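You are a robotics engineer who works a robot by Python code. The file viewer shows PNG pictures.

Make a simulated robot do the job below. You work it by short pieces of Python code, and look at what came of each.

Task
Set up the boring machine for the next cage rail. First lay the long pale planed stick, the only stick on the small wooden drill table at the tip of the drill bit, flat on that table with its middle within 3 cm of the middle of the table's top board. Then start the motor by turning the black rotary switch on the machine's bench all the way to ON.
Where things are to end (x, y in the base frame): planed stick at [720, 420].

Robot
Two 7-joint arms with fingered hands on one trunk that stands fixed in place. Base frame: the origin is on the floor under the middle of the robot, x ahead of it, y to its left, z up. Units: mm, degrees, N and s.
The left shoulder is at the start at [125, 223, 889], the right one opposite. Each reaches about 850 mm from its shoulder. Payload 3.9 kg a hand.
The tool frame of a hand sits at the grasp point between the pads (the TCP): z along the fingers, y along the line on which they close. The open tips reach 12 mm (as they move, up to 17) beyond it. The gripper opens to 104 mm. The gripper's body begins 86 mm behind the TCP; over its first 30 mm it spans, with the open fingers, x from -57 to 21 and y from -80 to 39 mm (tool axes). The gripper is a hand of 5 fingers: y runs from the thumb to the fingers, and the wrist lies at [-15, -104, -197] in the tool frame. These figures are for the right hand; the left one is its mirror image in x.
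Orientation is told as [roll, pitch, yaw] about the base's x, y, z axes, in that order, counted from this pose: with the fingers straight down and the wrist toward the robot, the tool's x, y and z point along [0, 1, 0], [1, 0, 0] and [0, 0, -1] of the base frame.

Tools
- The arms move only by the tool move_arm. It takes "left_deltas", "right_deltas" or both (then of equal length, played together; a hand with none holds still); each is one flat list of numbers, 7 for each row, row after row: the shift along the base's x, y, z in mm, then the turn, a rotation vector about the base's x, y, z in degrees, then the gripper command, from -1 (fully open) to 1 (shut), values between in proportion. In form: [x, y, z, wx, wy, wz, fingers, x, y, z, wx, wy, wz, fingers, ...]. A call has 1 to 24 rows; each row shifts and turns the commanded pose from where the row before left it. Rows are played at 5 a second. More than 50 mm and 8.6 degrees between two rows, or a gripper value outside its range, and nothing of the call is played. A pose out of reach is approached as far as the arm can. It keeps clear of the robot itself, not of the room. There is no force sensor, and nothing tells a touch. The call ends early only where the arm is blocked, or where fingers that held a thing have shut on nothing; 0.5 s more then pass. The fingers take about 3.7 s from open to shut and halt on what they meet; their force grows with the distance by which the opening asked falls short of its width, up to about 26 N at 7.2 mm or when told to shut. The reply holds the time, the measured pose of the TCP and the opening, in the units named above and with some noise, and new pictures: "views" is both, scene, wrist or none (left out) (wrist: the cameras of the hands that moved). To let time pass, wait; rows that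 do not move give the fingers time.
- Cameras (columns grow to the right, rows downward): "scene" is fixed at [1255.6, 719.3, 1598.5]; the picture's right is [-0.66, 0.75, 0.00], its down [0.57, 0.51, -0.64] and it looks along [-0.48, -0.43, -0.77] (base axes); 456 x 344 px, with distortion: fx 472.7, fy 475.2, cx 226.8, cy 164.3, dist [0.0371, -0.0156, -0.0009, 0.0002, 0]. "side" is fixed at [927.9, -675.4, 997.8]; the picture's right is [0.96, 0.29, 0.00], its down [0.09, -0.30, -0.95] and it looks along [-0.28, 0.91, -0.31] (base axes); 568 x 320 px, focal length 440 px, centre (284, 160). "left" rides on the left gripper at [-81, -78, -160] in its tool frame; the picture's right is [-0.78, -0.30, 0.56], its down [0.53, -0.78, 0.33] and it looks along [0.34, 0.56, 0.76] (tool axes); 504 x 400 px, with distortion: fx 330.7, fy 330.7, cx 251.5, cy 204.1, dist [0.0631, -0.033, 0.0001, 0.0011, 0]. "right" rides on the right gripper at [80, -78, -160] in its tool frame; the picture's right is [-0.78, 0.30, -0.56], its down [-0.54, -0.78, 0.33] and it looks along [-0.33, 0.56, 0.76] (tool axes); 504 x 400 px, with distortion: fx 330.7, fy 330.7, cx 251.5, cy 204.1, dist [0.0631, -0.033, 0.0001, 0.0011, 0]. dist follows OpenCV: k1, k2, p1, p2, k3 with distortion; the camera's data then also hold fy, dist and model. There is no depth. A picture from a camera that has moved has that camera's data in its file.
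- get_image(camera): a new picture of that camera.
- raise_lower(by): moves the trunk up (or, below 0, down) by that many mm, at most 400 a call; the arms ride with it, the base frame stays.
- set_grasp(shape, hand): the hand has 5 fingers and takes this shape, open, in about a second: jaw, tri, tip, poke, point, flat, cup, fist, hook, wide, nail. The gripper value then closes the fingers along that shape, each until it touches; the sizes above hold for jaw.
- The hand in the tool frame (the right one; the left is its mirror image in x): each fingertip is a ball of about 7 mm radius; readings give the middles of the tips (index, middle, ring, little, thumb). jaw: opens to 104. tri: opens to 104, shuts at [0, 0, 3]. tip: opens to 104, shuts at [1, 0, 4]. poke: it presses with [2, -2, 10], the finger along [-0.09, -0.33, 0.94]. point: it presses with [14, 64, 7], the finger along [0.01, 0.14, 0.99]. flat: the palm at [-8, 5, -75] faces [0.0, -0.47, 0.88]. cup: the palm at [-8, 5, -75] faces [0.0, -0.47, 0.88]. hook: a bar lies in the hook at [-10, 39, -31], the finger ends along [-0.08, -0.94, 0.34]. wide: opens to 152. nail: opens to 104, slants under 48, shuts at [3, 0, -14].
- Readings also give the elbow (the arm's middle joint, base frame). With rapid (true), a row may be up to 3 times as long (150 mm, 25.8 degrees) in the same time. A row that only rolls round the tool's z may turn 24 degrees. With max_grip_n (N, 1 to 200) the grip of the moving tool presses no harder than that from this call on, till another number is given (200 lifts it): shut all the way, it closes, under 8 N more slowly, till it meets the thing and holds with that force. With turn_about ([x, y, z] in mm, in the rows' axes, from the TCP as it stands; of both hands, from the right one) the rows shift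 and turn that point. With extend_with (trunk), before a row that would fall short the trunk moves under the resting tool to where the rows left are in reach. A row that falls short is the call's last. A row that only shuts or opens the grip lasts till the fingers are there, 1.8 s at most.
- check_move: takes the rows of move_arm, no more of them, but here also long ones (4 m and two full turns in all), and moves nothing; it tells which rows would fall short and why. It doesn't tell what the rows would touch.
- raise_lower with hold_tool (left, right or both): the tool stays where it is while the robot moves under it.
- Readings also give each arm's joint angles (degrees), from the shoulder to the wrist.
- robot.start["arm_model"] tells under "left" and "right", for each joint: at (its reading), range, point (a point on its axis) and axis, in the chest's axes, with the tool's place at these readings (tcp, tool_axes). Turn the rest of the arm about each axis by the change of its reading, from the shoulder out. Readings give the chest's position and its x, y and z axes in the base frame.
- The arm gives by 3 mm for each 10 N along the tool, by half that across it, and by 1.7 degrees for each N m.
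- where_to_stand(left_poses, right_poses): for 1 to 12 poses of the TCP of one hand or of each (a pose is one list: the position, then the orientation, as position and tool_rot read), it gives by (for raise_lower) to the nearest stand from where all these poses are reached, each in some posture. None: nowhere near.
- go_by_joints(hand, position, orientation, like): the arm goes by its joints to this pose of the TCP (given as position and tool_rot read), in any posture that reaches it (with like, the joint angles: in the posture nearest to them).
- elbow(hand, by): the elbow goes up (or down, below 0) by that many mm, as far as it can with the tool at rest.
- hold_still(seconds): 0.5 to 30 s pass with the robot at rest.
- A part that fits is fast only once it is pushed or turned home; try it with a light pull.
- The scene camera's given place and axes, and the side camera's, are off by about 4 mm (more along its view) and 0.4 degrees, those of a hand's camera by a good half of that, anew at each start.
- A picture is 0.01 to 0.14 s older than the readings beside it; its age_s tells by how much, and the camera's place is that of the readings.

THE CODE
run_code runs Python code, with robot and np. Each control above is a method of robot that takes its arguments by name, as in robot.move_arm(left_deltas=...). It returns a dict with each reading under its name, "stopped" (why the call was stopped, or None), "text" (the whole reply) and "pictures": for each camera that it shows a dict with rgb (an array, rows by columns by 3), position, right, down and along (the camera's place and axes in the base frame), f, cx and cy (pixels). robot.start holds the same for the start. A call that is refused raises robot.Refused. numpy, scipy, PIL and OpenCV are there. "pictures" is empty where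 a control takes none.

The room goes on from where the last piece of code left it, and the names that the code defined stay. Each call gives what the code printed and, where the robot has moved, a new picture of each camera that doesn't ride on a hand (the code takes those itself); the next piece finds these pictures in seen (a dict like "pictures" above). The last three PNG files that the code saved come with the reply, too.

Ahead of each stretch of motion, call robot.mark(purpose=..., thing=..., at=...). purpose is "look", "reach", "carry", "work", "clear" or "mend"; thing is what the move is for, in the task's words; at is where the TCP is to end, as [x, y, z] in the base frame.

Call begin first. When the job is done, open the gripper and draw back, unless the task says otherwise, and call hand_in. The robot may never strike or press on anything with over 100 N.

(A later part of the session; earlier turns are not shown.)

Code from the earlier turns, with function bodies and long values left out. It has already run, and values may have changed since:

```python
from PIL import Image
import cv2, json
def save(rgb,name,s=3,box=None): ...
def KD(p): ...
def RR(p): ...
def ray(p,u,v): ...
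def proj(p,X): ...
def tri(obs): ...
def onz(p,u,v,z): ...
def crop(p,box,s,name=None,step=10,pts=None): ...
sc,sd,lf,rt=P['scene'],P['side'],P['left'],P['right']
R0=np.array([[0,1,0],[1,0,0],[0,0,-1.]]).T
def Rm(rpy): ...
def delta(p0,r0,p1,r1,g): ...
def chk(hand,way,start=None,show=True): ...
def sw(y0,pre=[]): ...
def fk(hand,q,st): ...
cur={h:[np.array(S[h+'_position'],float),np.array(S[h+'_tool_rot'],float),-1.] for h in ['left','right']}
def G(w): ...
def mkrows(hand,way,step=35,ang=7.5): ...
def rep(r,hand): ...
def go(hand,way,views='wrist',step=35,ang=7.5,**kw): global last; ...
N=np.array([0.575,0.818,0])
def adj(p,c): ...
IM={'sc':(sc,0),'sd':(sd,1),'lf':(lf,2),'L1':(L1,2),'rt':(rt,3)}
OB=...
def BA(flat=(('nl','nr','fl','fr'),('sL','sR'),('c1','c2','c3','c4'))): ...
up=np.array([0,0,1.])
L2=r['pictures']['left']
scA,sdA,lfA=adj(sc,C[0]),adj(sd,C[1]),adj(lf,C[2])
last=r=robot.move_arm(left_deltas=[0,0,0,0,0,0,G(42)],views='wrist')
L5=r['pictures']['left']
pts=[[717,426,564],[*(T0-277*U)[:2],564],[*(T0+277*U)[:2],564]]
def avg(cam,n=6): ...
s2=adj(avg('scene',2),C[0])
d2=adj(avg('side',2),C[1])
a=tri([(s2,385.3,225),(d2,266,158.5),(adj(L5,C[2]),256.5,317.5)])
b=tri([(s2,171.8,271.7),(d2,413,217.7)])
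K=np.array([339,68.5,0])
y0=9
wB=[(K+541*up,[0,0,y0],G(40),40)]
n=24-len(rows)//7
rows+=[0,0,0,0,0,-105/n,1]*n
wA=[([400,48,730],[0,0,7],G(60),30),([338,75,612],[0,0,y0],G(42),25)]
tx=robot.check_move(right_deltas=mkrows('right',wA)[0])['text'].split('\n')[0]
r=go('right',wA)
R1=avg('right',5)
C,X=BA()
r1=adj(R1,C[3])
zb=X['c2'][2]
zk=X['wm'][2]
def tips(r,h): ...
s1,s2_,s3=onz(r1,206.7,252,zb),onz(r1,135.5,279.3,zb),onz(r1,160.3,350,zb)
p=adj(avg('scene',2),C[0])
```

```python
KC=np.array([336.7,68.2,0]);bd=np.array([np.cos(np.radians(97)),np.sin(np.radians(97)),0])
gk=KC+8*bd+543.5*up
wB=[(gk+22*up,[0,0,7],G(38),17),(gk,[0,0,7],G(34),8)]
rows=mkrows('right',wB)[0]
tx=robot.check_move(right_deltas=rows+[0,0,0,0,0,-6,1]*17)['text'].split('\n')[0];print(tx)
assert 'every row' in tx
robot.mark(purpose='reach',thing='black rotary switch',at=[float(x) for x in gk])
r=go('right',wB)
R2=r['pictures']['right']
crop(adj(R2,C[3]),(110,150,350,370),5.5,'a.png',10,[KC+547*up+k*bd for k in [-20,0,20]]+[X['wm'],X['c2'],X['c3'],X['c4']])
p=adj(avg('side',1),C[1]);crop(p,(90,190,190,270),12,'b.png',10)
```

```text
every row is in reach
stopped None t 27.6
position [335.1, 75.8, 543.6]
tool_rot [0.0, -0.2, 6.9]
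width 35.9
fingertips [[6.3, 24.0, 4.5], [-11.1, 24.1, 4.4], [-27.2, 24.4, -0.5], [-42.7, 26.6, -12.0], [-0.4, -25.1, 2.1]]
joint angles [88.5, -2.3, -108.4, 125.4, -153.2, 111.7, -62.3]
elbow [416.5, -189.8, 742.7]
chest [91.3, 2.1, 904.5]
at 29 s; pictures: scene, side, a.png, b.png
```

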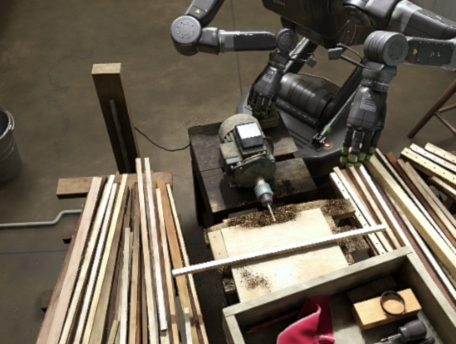

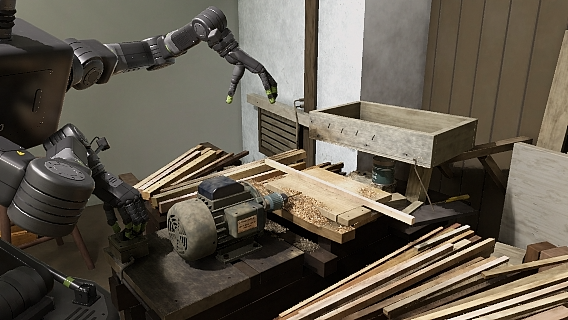

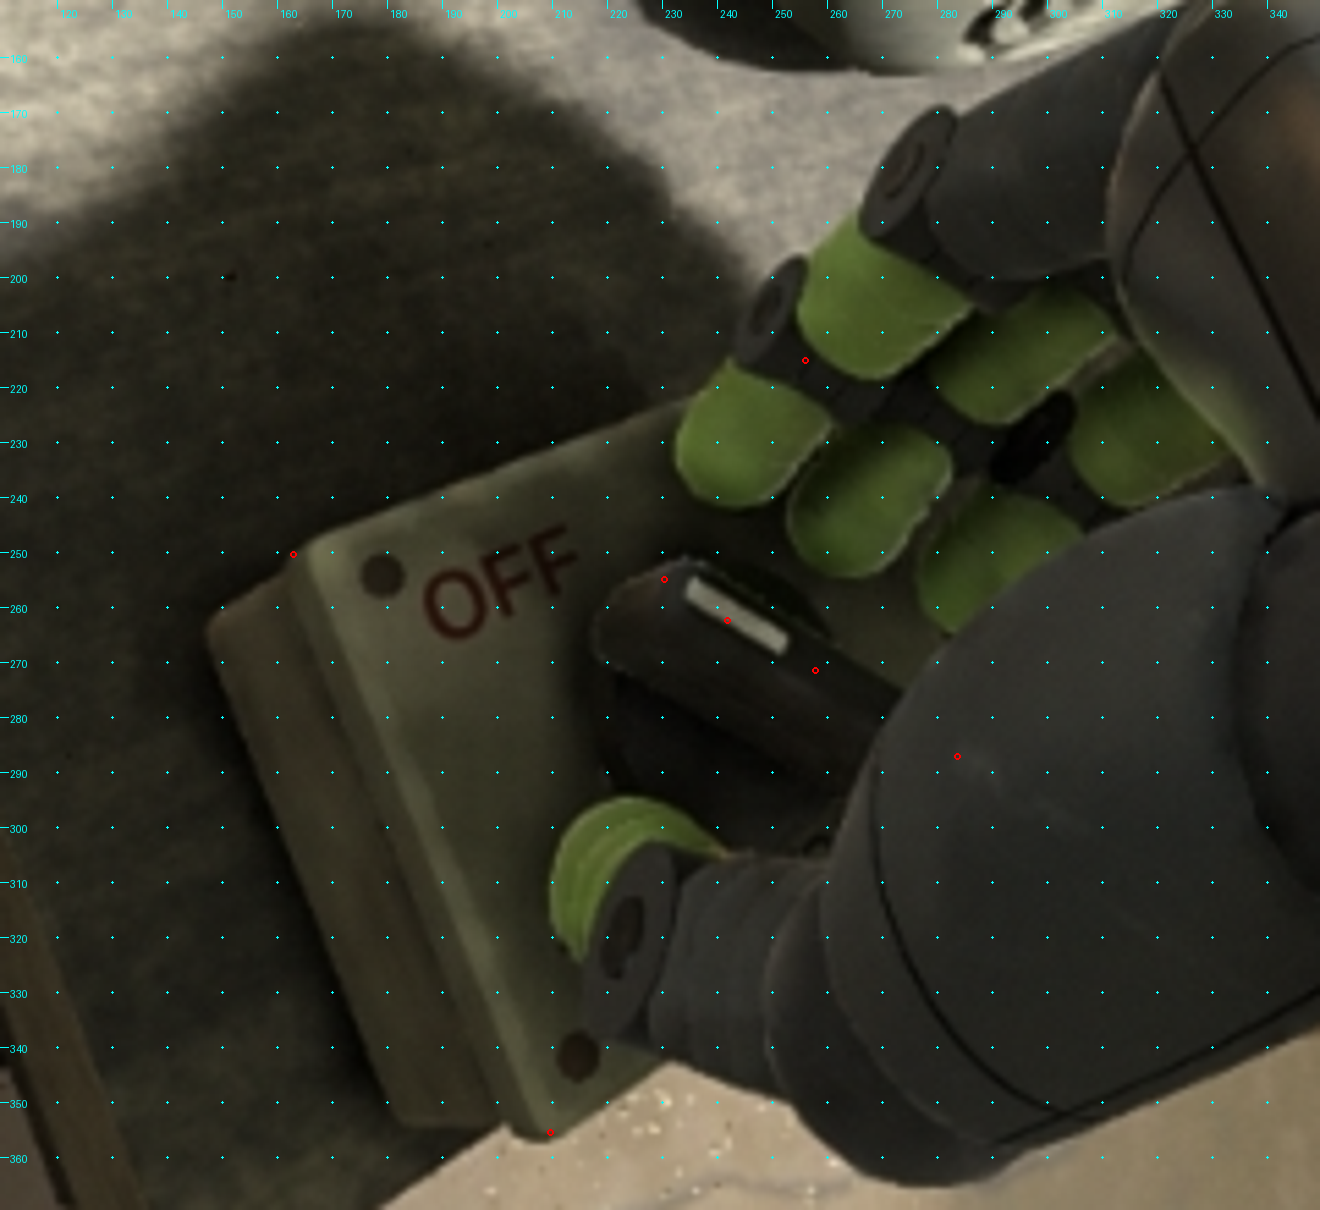

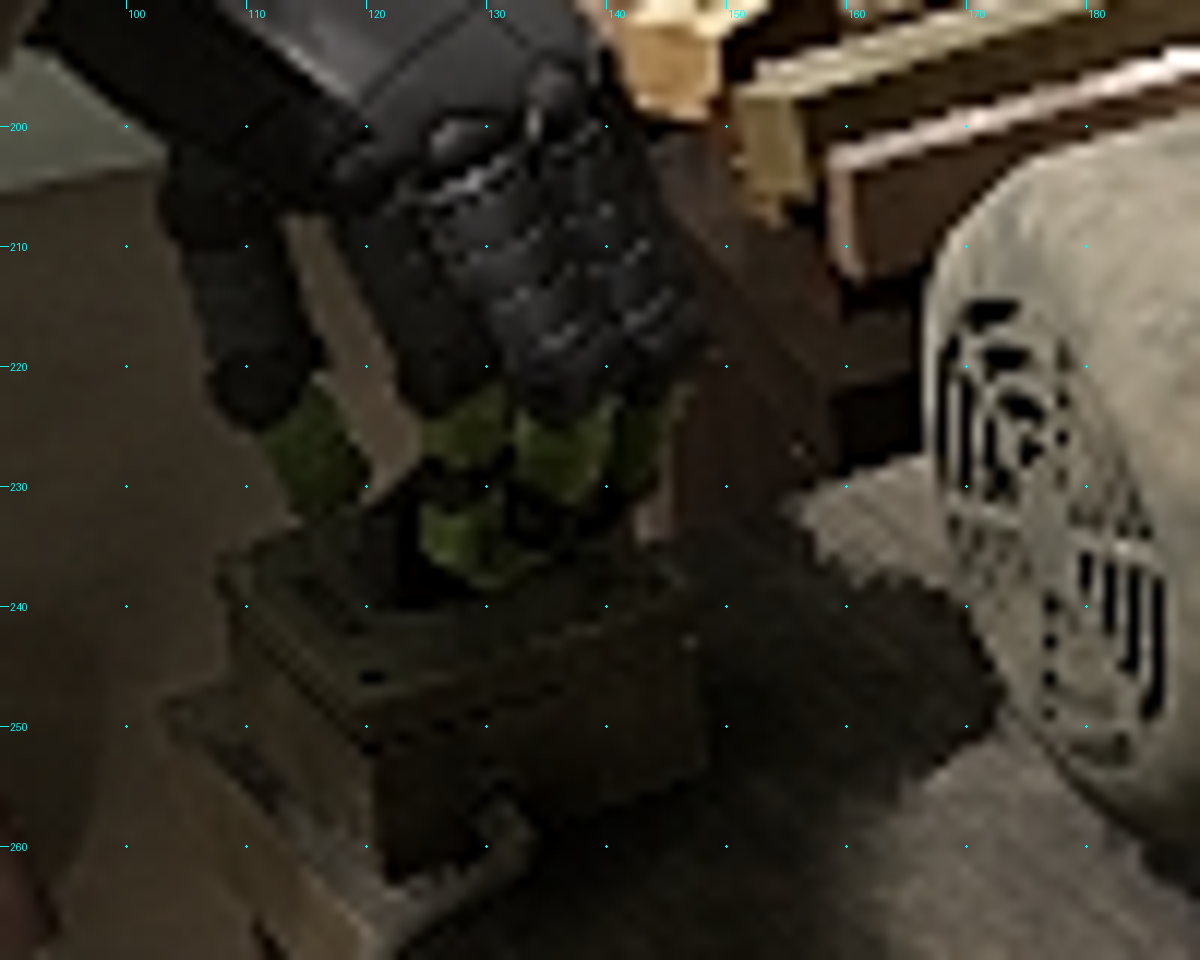

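```python
last=r=robot.move_arm(right_deltas=[0,0,0,0,0,0,1],max_grip_n=24,views='wrist');rep(r,'right');cur['right'][2]=1.
R3=r['pictures']['right']
def bright(p,gam=0.6):
    q=dict(p);q['rgb']=255*(np.asarray(p['rgb'])/255.)**gam;return q
crop(bright(adj(R3,C[3])),(110,150,350,370),5,'a.png',10,[X['wm'],X['c3'],X['c4']])
ta=[float(x) for x in -8*bd]
try: print(robot.check_move(right_deltas=[0,0,0,0,0,-6,1]*17,turn_about=ta)['text'])
except Exception as e: print(e)
```

```text
stopped None t 32.5
position [334.9, 76.1, 543.9]
tool_rot [0.1, -0.2, 6.9]
width 8.1
fingertips [[7.2, 10.0, 3.8], [-10.2, 19.3, 3.8], [-28.0, 10.2, -0.4], [-42.8, 11.5, -12.0], [-0.4, -12.4, 2.8]]
joint angles [88.5, -2.4, -108.3, 125.5, -153.1, 111.7, -62.3]
elbow [416.5, -189.8, 742.7]
chest [91.3, 2.2, 904.5]
every row is in reach
right fingertips at the last pose, as now bent (base frame): [[349.0, 57.0, 540.0], [331.0, 49.0, 540.0], [316.0, 60.0, 544.0], [300.0, 60.0, 556.0], [344.0, 79.0, 541.0]]
at 33 s; pictures: scene, side, a.png
```

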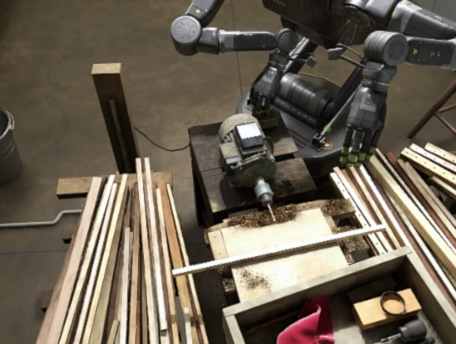

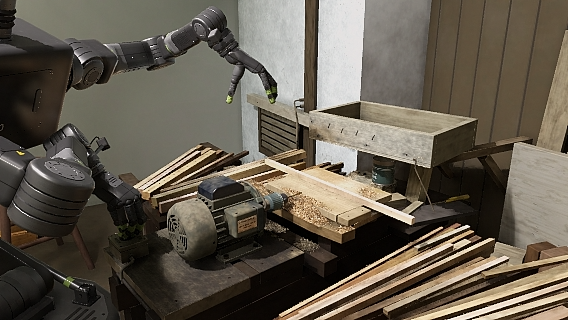

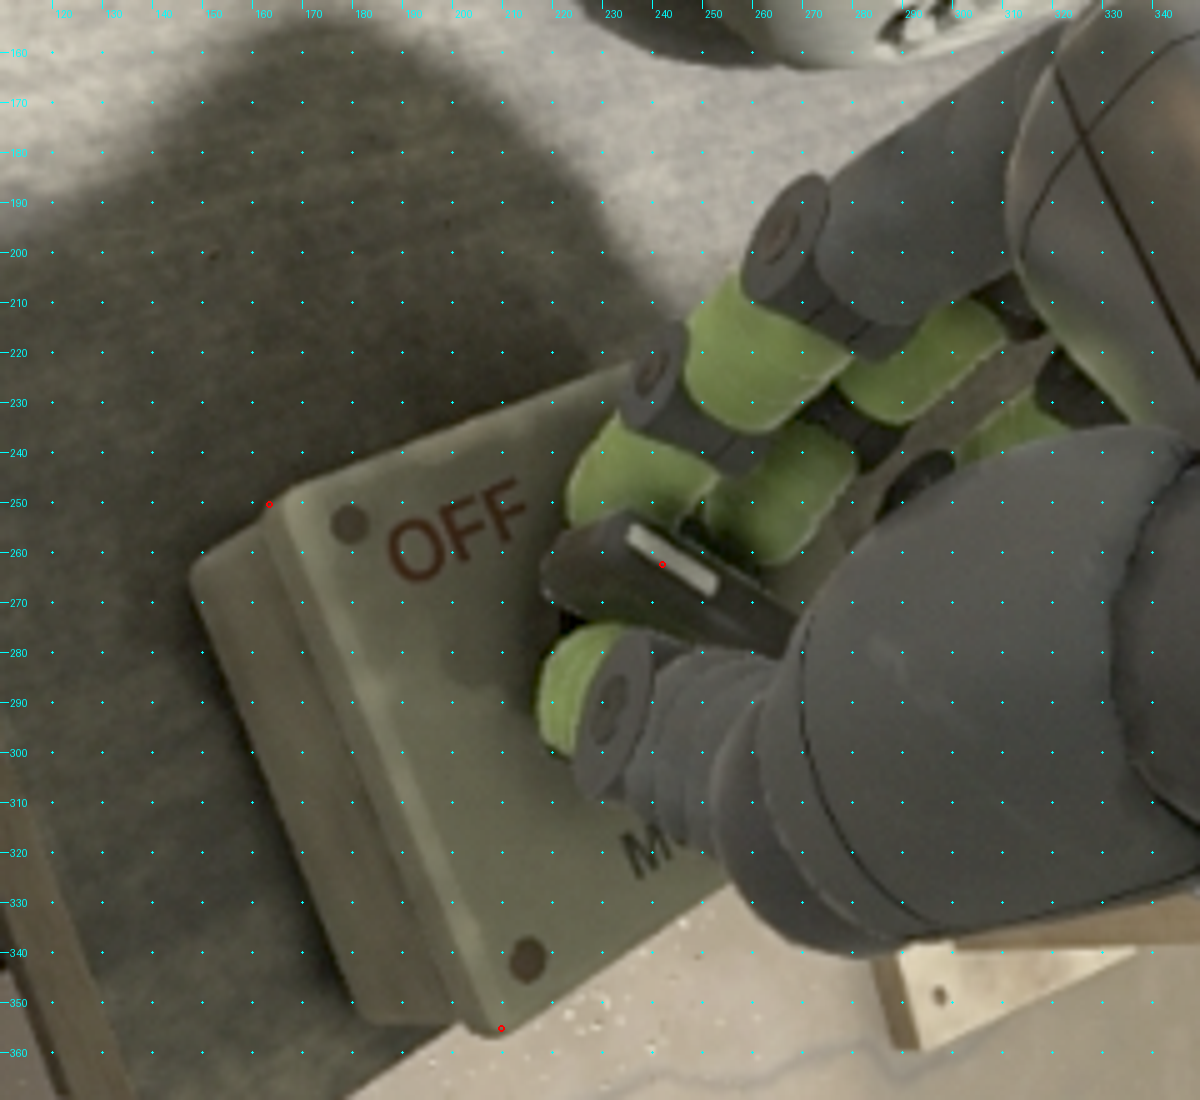

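```python
ang=84
endp=KC+543.5*up+Rm([0,0,-ang]).apply(8*bd)
robot.mark(purpose='work',thing='black rotary switch',at=[float(x) for x in endp])
last=r=robot.move_arm(right_deltas=[0,0,0,0,0,-6,1]*14,turn_about=ta,views='wrist');rep(r,'right');print(r['text'])
R4=r['pictures']['right']
crop(bright(adj(R4,C[3]),.8),(110,150,350,370),5,'a.png',10,[X['c2'],X['c3'],X['c4'],KC+547.5*up])
crop(R4,(0,0,504,400),2,'b.png',50)
```

```text
stopped None t 37.1
position [344.7, 70.3, 543.6]
tool_rot [0.1, 0.0, -76.7]
width 6.9
fingertips [[6.6, 7.6, 3.4], [-10.8, 18.1, 3.2], [-27.7, 9.8, 0.1], [-42.8, 11.5, -12.0], [-0.4, -12.3, 3.2]]
joint angles [98.9, -17.3, -106.8, 95.9, -97.3, 115.8, 15.0]
elbow [418.8, -105.9, 800.2]
chest [91.1, 3.1, 903.4]
time_s: 37.1
left_position: [498.7, 438.1, 781.7]
left_tool_rot: [0.0, 0.4, 22.1]
left_width: 98.0
left_shape: jaw
left_fingertips: [[-6.0, 56.2, 3.9], [10.9, 59.4, 4.2], [28.3, 59.6, 0.7], [43.0, 56.2, -18.2], [-0.5, -58.8, 2.4]]
left_joint angles: [-8.5, 89.3, 52.2, 121.9, 70.5, -84.3, 52.0]
left_elbow: [141.5, 553.2, 892.6]
right_position: [344.7, 70.3, 543.6]
right_tool_rot: [0.1, 0.0, -76.7]
right_width: 6.9
right_shape: jaw
right_fingertips: [[6.6, 7.6, 3.4], [-10.8, 18.1, 3.2], [-27.7, 9.8, 0.1], [-42.8, 11.5, -12.0], [-0.4, -12.3, 3.2]]
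right_joint angles: [98.9, -17.3, -106.8, 95.9, -97.3, 115.8, 15.0]
right_elbow: [418.8, -105.9, 800.2]
right joints allow a turn about the tool's z of: [210.0, -220.0]
trunk travel left (down, up): [-45.0, 347.0]
chest position: [91.1, 3.1, 903.4]
chest axes: [[0.9104, -0.0013, -0.4137], [-0.0001, 1.0, -0.0032], [0.4137, 0.003, 0.9104]]
at 37 s; pictures: scene, side, a.png, b.png
```

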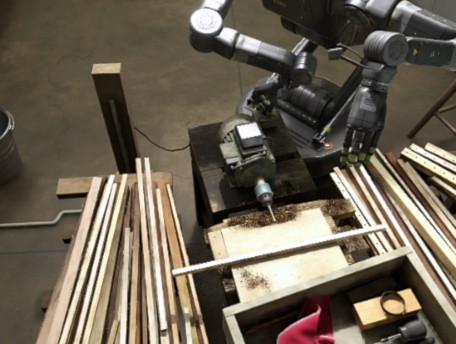

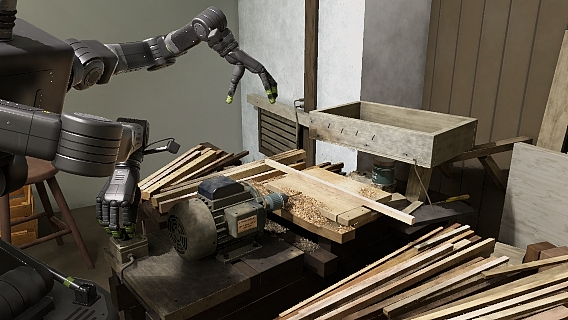

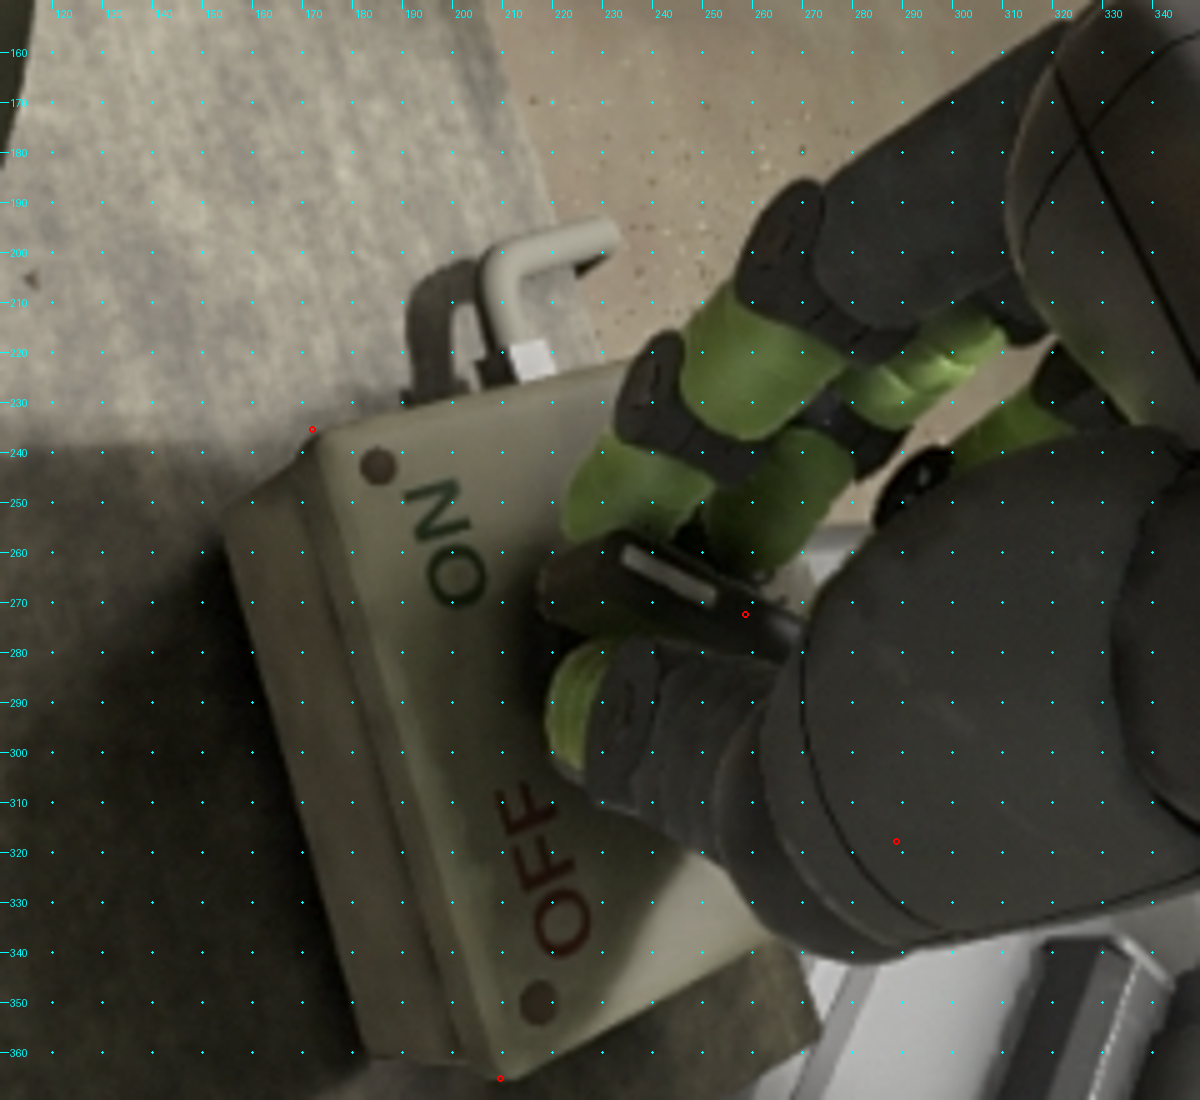

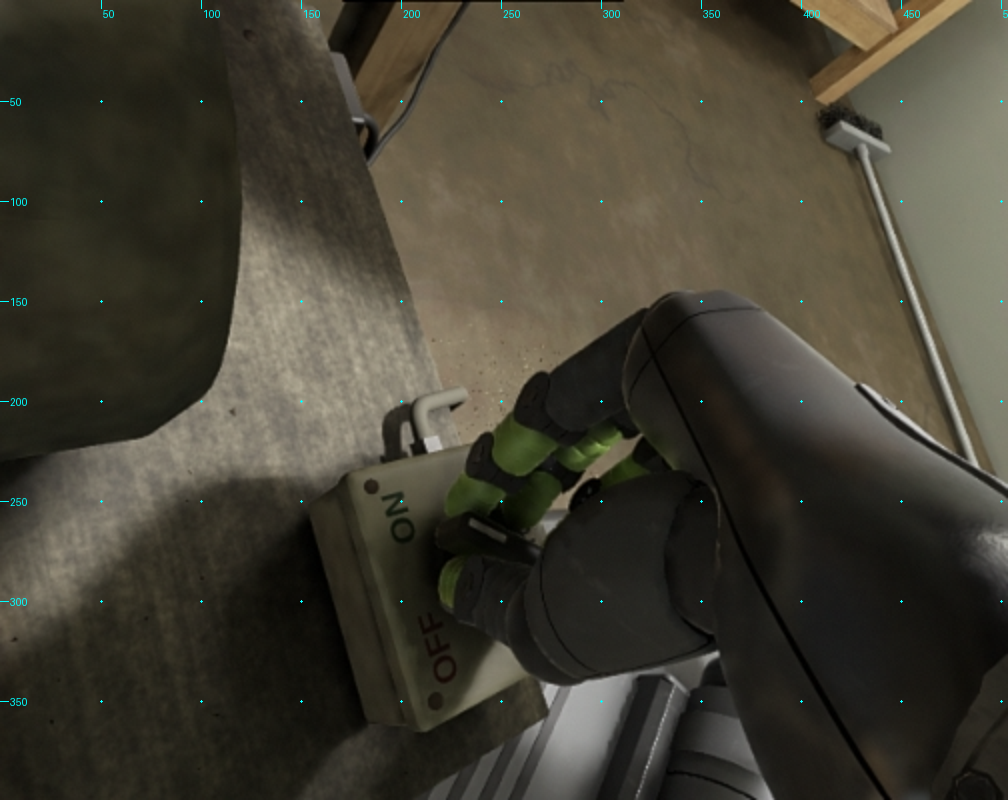

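```python
from scipy import ndimage as ni
def markang(p,uv,z=548.5,rad=14):
    q=adj(p,C[3]);im=np.asarray(p['rgb'],float).mean(2);u0,v0=int(uv[0]),int(uv[1])
    sub=im[v0-rad:v0+rad+1,u0-rad:u0+rad+1];big=cv2.resize(sub,None,fx=6,fy=6,interpolation=cv2.INTER_CUBIC)
    c=rad*6+3;w=big[c-9:c+10,c-9:c+10];j=np.unravel_index(w.argmax(),w.shape);pk=w.max();lo=np.percentile(sub,25)
    lab,_=ni.label(big>(lo+.55*(pk-lo)));vs,us=np.nonzero(lab==lab[c-9+j[0],c-9+j[1]])
    Q=[]
    for u,v in zip(us,vs):
        o,d=ray(q,u0-rad+(u+.5)/6-.5,v0-rad+(v+.5)/6-.5);Q.append((o+d*(z-o[2])/d[2])[:2])
    Q=np.array(Q);m=Q.mean(0);e=np.linalg.svd(Q-m,full_matrices=False)[2][0]
    return round(np.degrees(np.arctan2(e[1],e[0]))%180,1),m.round(1),np.ptp(Q@e).round(1)
print(markang(R2,(243,261)),markang(R3,(244,261)),markang(R4,(243,264)))
q=adj(R4,C[3]);a=onz(q,185.2,242.8,524);b=onz(q,217,350,524);print('box axis',np.degrees(np.arctan2(*(a-b)[1::-1]))+90)
ims=[np.asarray(crop(L5,(410,130,504,200),5))]+[np.asarray(crop(robot.get_image(camera='left')['pictures']['left'],(410,130,504,200),5)) for i in range(2)]
ims2=[np.asarray(crop(d2,(258,180,305,215),10))]+[np.asarray(crop(robot.get_image(camera='side')['pictures']['side'],(258,180,305,215),10)) for i in range(2)]
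Image.fromarray(np.vstack([np.hstack(ims),np.hstack(ims2)])).save('a.png')
```

```text
(np.float64(97.3), array([335.1,  79.8]), np.float64(13.0)) (np.float64(95.2), array([335.4,  79.7]), np.float64(12.8)) (np.float64(18.0), array([347.6,  72.2]), np.float64(12.8))
box axis 56.71555953450782
at 40 s; pictures: a.png
```

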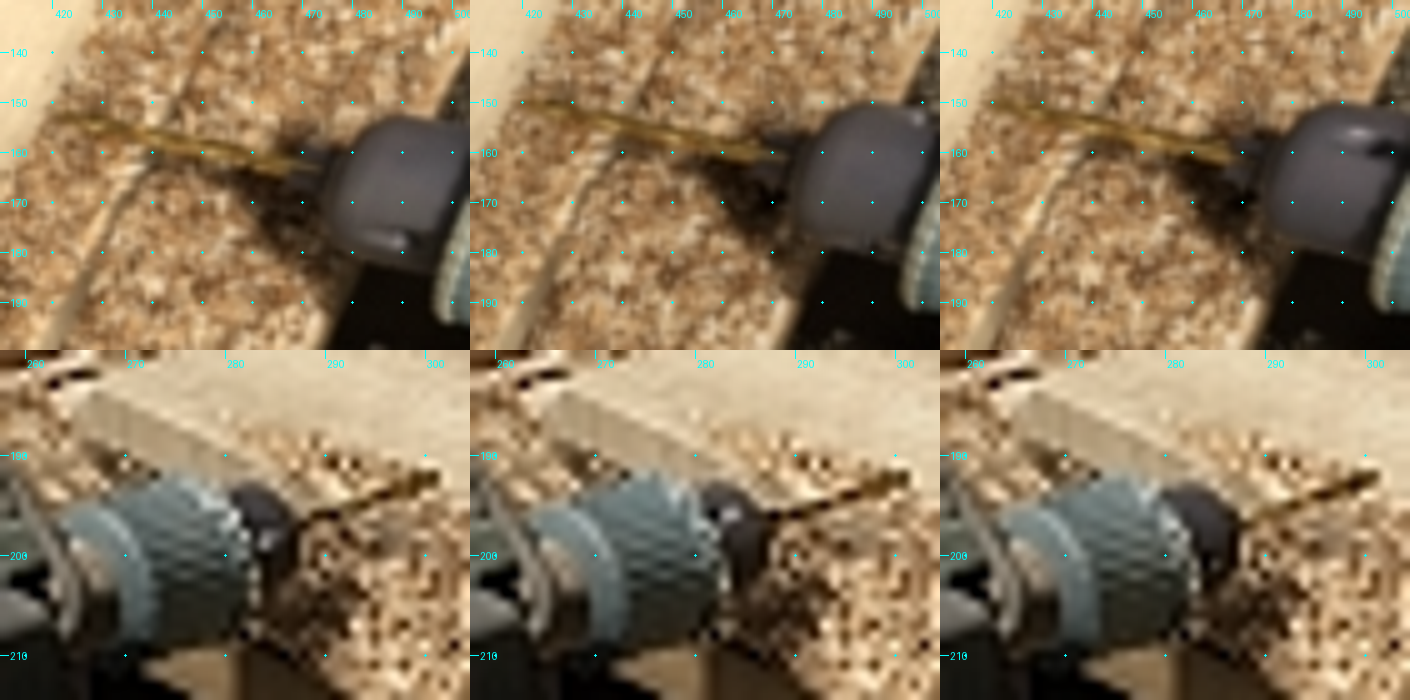

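```python
ta2=[float(x) for x in -Rm([0,0,-84]).apply(8*bd)]
last=r=robot.move_arm(right_deltas=[0,0,0,0,0,-3,1]*2,turn_about=ta2,views='wrist');rep(r,'right')
R5=r['pictures']['right'];print(markang(R5,(242,265)))
crop(bright(adj(R5,C[3]),.8),(110,150,350,370),5,'a.png',10,[X['c2'],X['c3'],X['c4'],KC+547.5*up])
```

```text
stopped None t 43.3
position [345.4, 69.5, 544.4]
tool_rot [-0.1, -0.3, -82.9]
width 6.0
fingertips [[6.5, 6.1, 2.6], [-10.8, 9.7, 2.1], [-27.0, 11.4, 1.5], [-43.2, 10.1, -12.5], [-1.0, -10.1, 3.1]]
joint angles [98.5, -17.1, -106.1, 93.8, -94.5, 115.4, 19.0]
elbow [417.8, -111.2, 800.5]
chest [92.8, 3.0, 905.0]
(np.float64(17.8), array([347.6,  71.8]), np.float64(12.6))
at 44 s; pictures: scene, side, a.png
```

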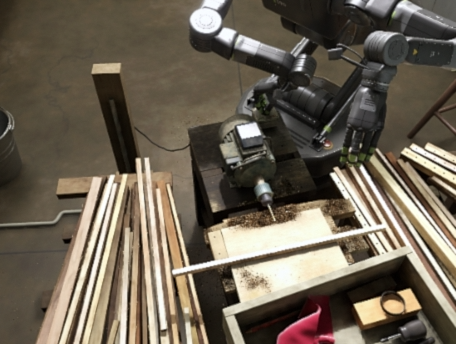

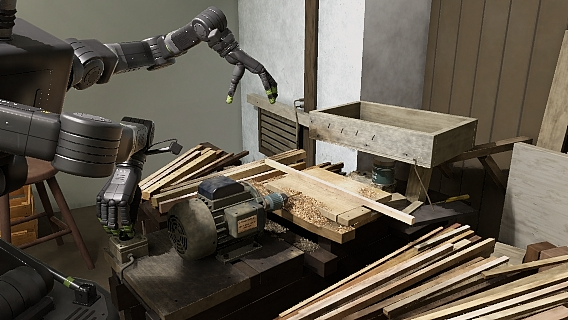

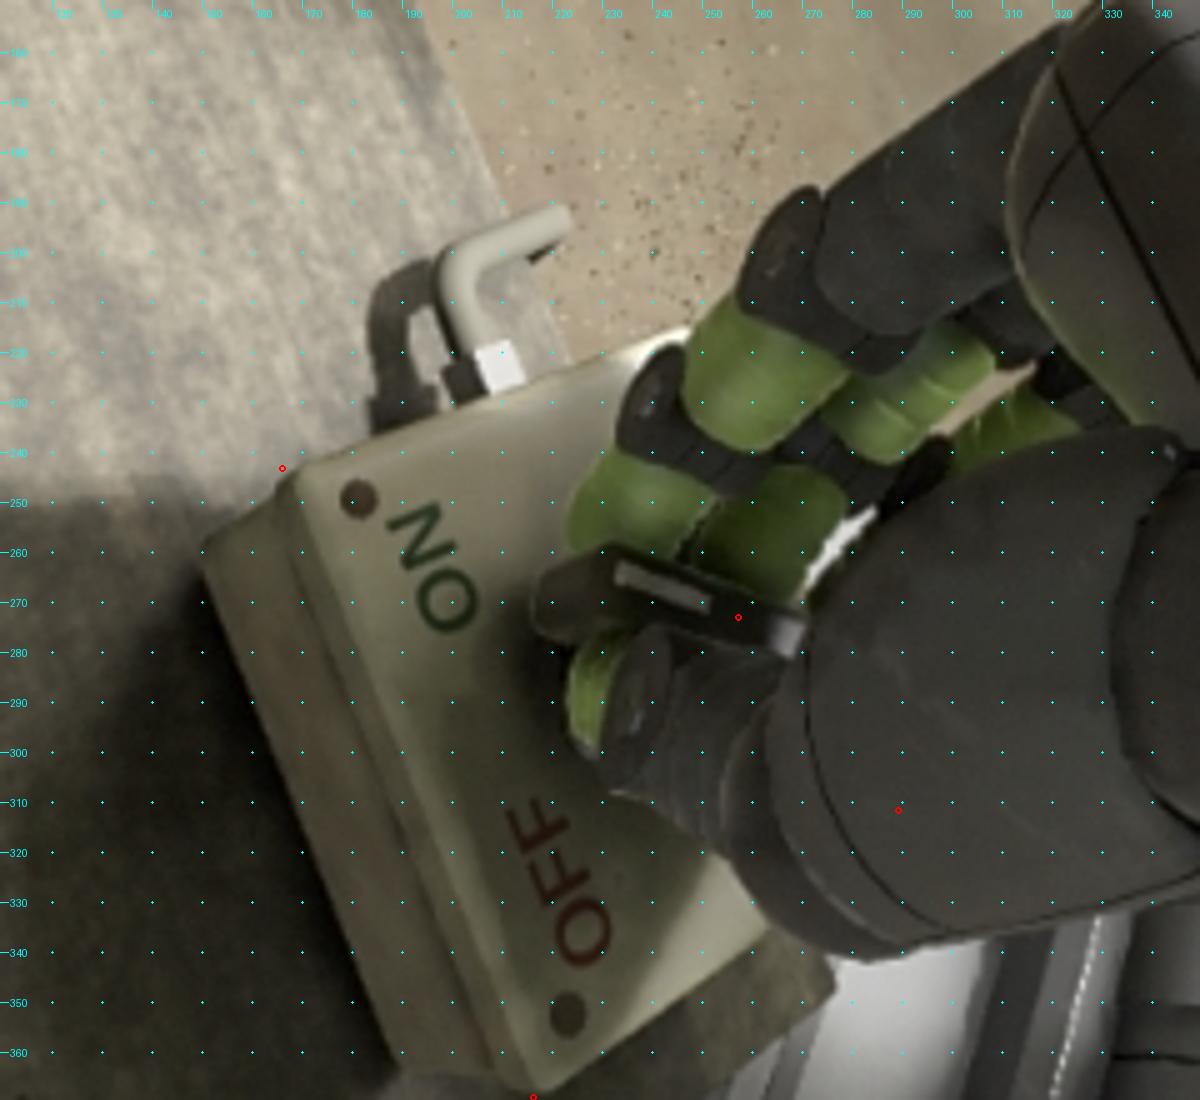

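```python
pe=KC+543.5*up+Rm([0,0,-90]).apply(8*bd)
cur['right']=[pe,np.array([0,0,-83.]),G(36)]
wD=[(pe+45*up,[0,0,-80],G(46),15),([385,20,690],[0,0,-50],G(80),25),([425,-20,745],[0,0,-28],-1,22)]
rows,end=mkrows('right',wD);rows=[0,0,0,0,0,0,G(36)]+rows
tx=robot.check_move(right_deltas=rows)['text'].split('\n')[0];print(tx)
assert 'every row' in tx
robot.mark(purpose='clear',thing='black rotary switch',at=[425,-20,745])
last=r=robot.move_arm(right_deltas=rows,views='wrist');rep(r,'right');cur['right']=end
s3=adj(avg('scene',1),C[0]);d3=adj(avg('side',1),C[1])
pk=[KC+548*up+k*np.array([np.cos(np.radians(17)),np.sin(np.radians(17)),0]) for k in [-19,19]]
Image.fromarray(np.hstack([np.asarray(crop(s3,(240,90,290,135),14,pts=pk)),np.asarray(crop(d3,(103,215,153,260),14,pts=pk))])).save('a.png')
ims=[np.asarray(crop(robot.get_image(camera='left')['pictures']['left'],(410,130,504,200),5)) for i in range(3)]
Image.fromarray(np.hstack(ims)).save('b.png')
crop(s3,(0,0,456,344),3,'c.png',50,pts)
```

```text
every row is in reach
stopped None t 49.9
position [422.5, -18.2, 743.8]
tool_rot [-0.2, 0.2, -28.0]
width 98.4
fingertips [[5.7, 57.7, 2.6], [-11.9, 58.8, 3.6], [-27.9, 58.1, -0.4], [-41.9, 55.5, -17.9], [-0.3, -59.7, 1.1]]
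joint angles [143.4, 9.0, -99.9, 127.8, -92.0, 98.6, -37.1]
elbow [411.3, -254.5, 1042.2]
chest [91.9, 1.3, 903.1]
at 52 s; pictures: scene, side, a.png, b.png, c.png
```

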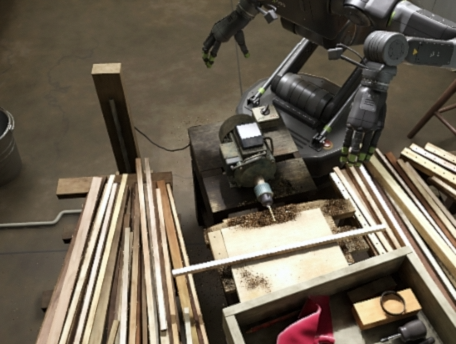

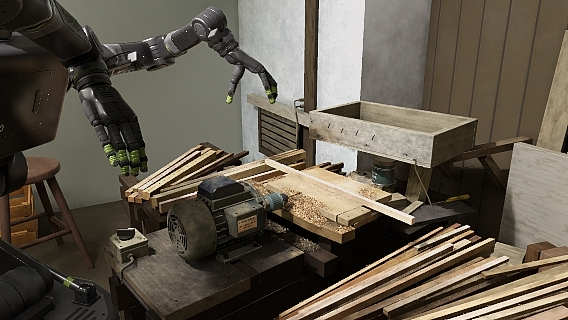

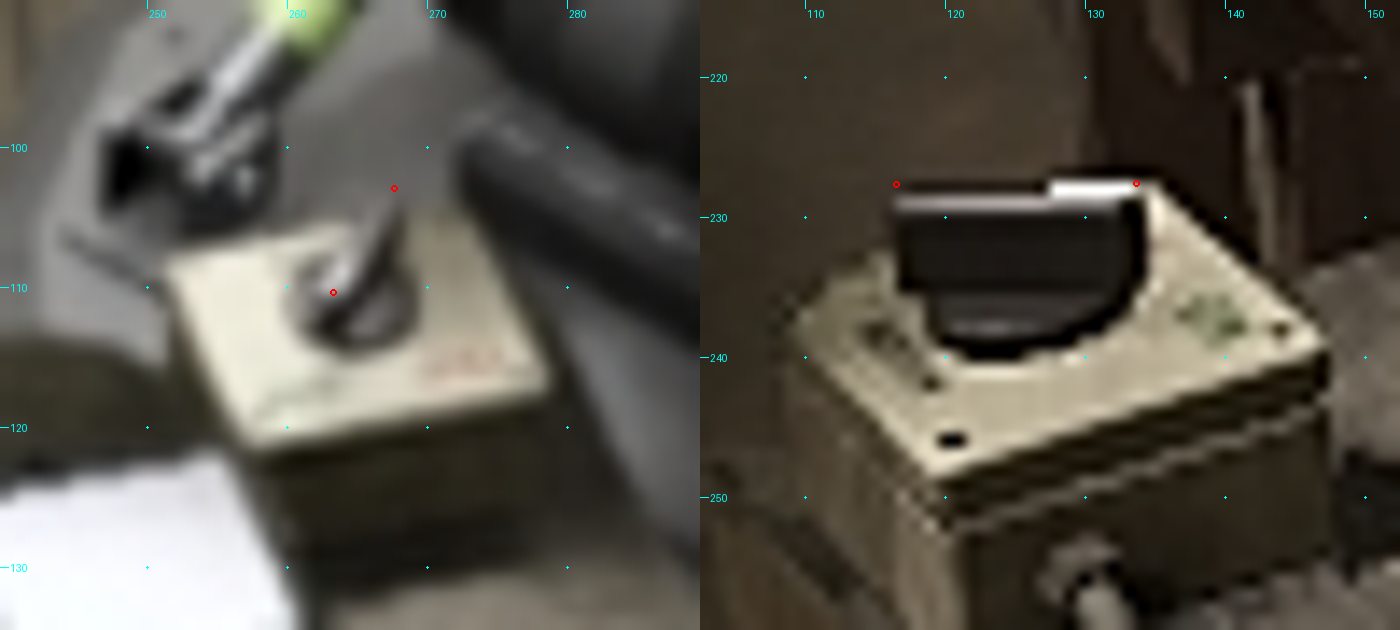

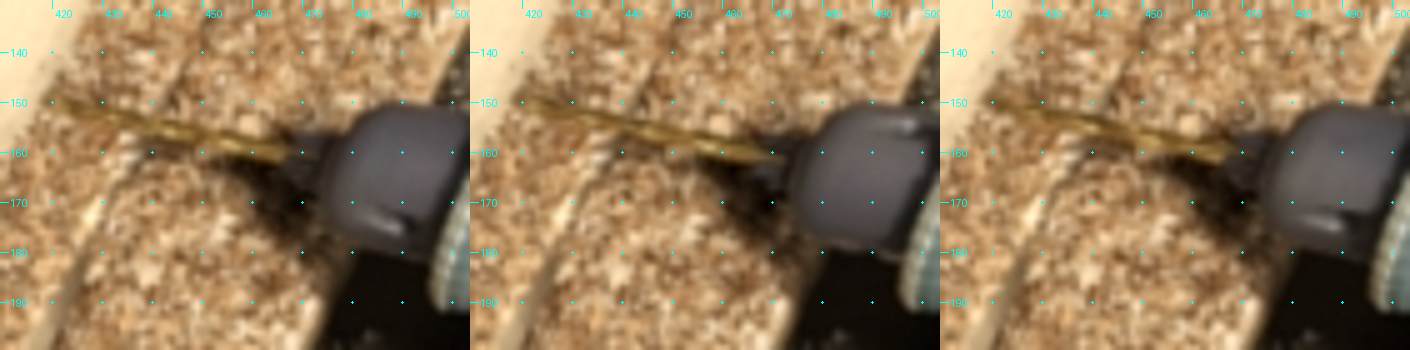

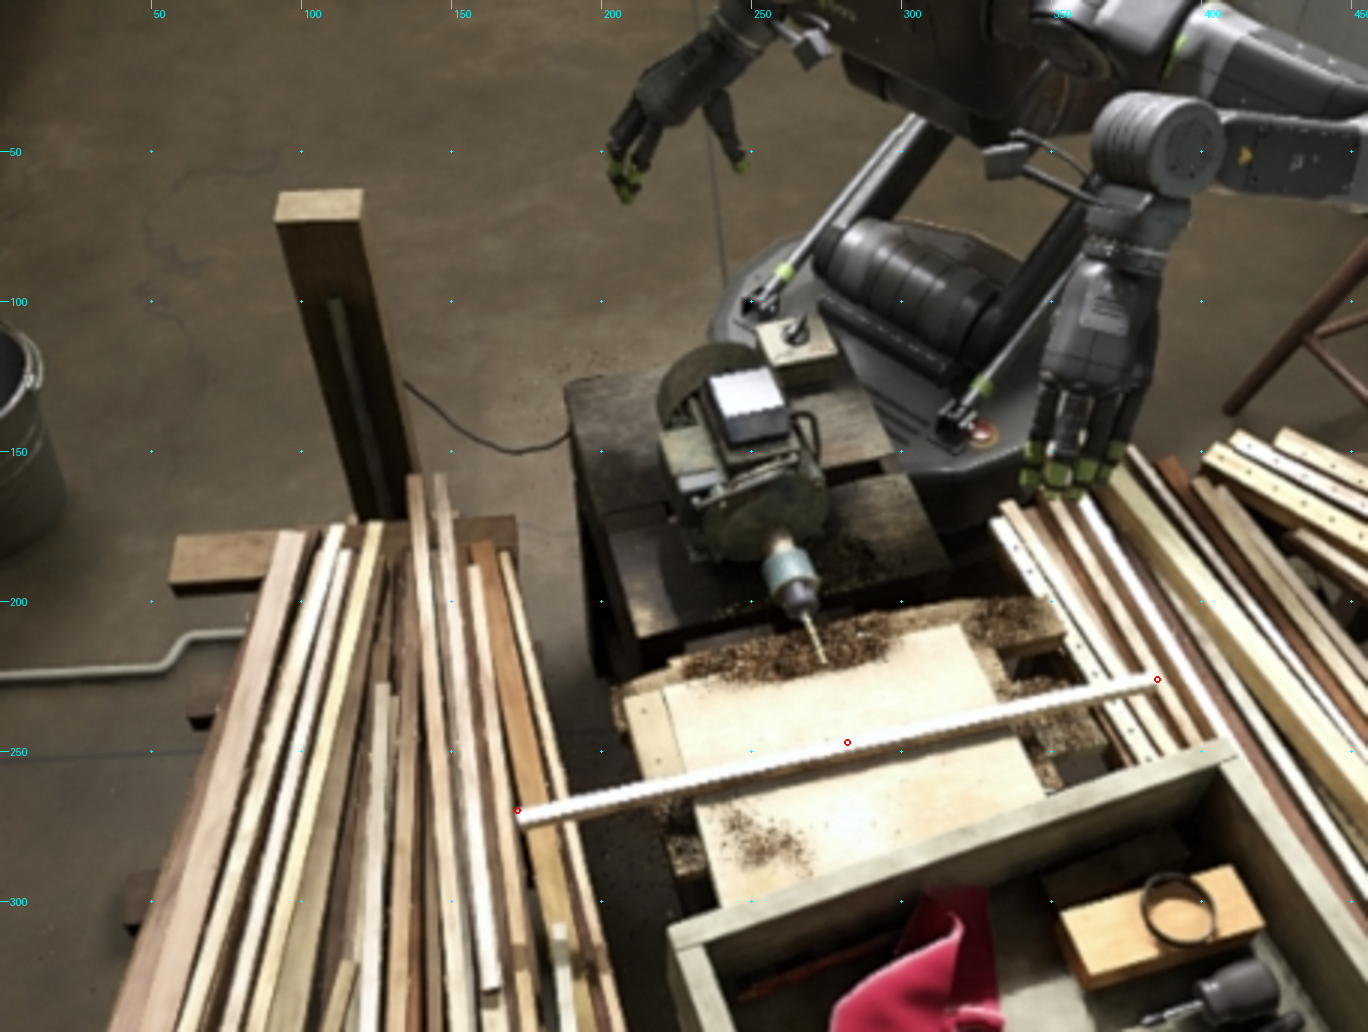

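Request:
hand_in()

```text
Handed in.
```

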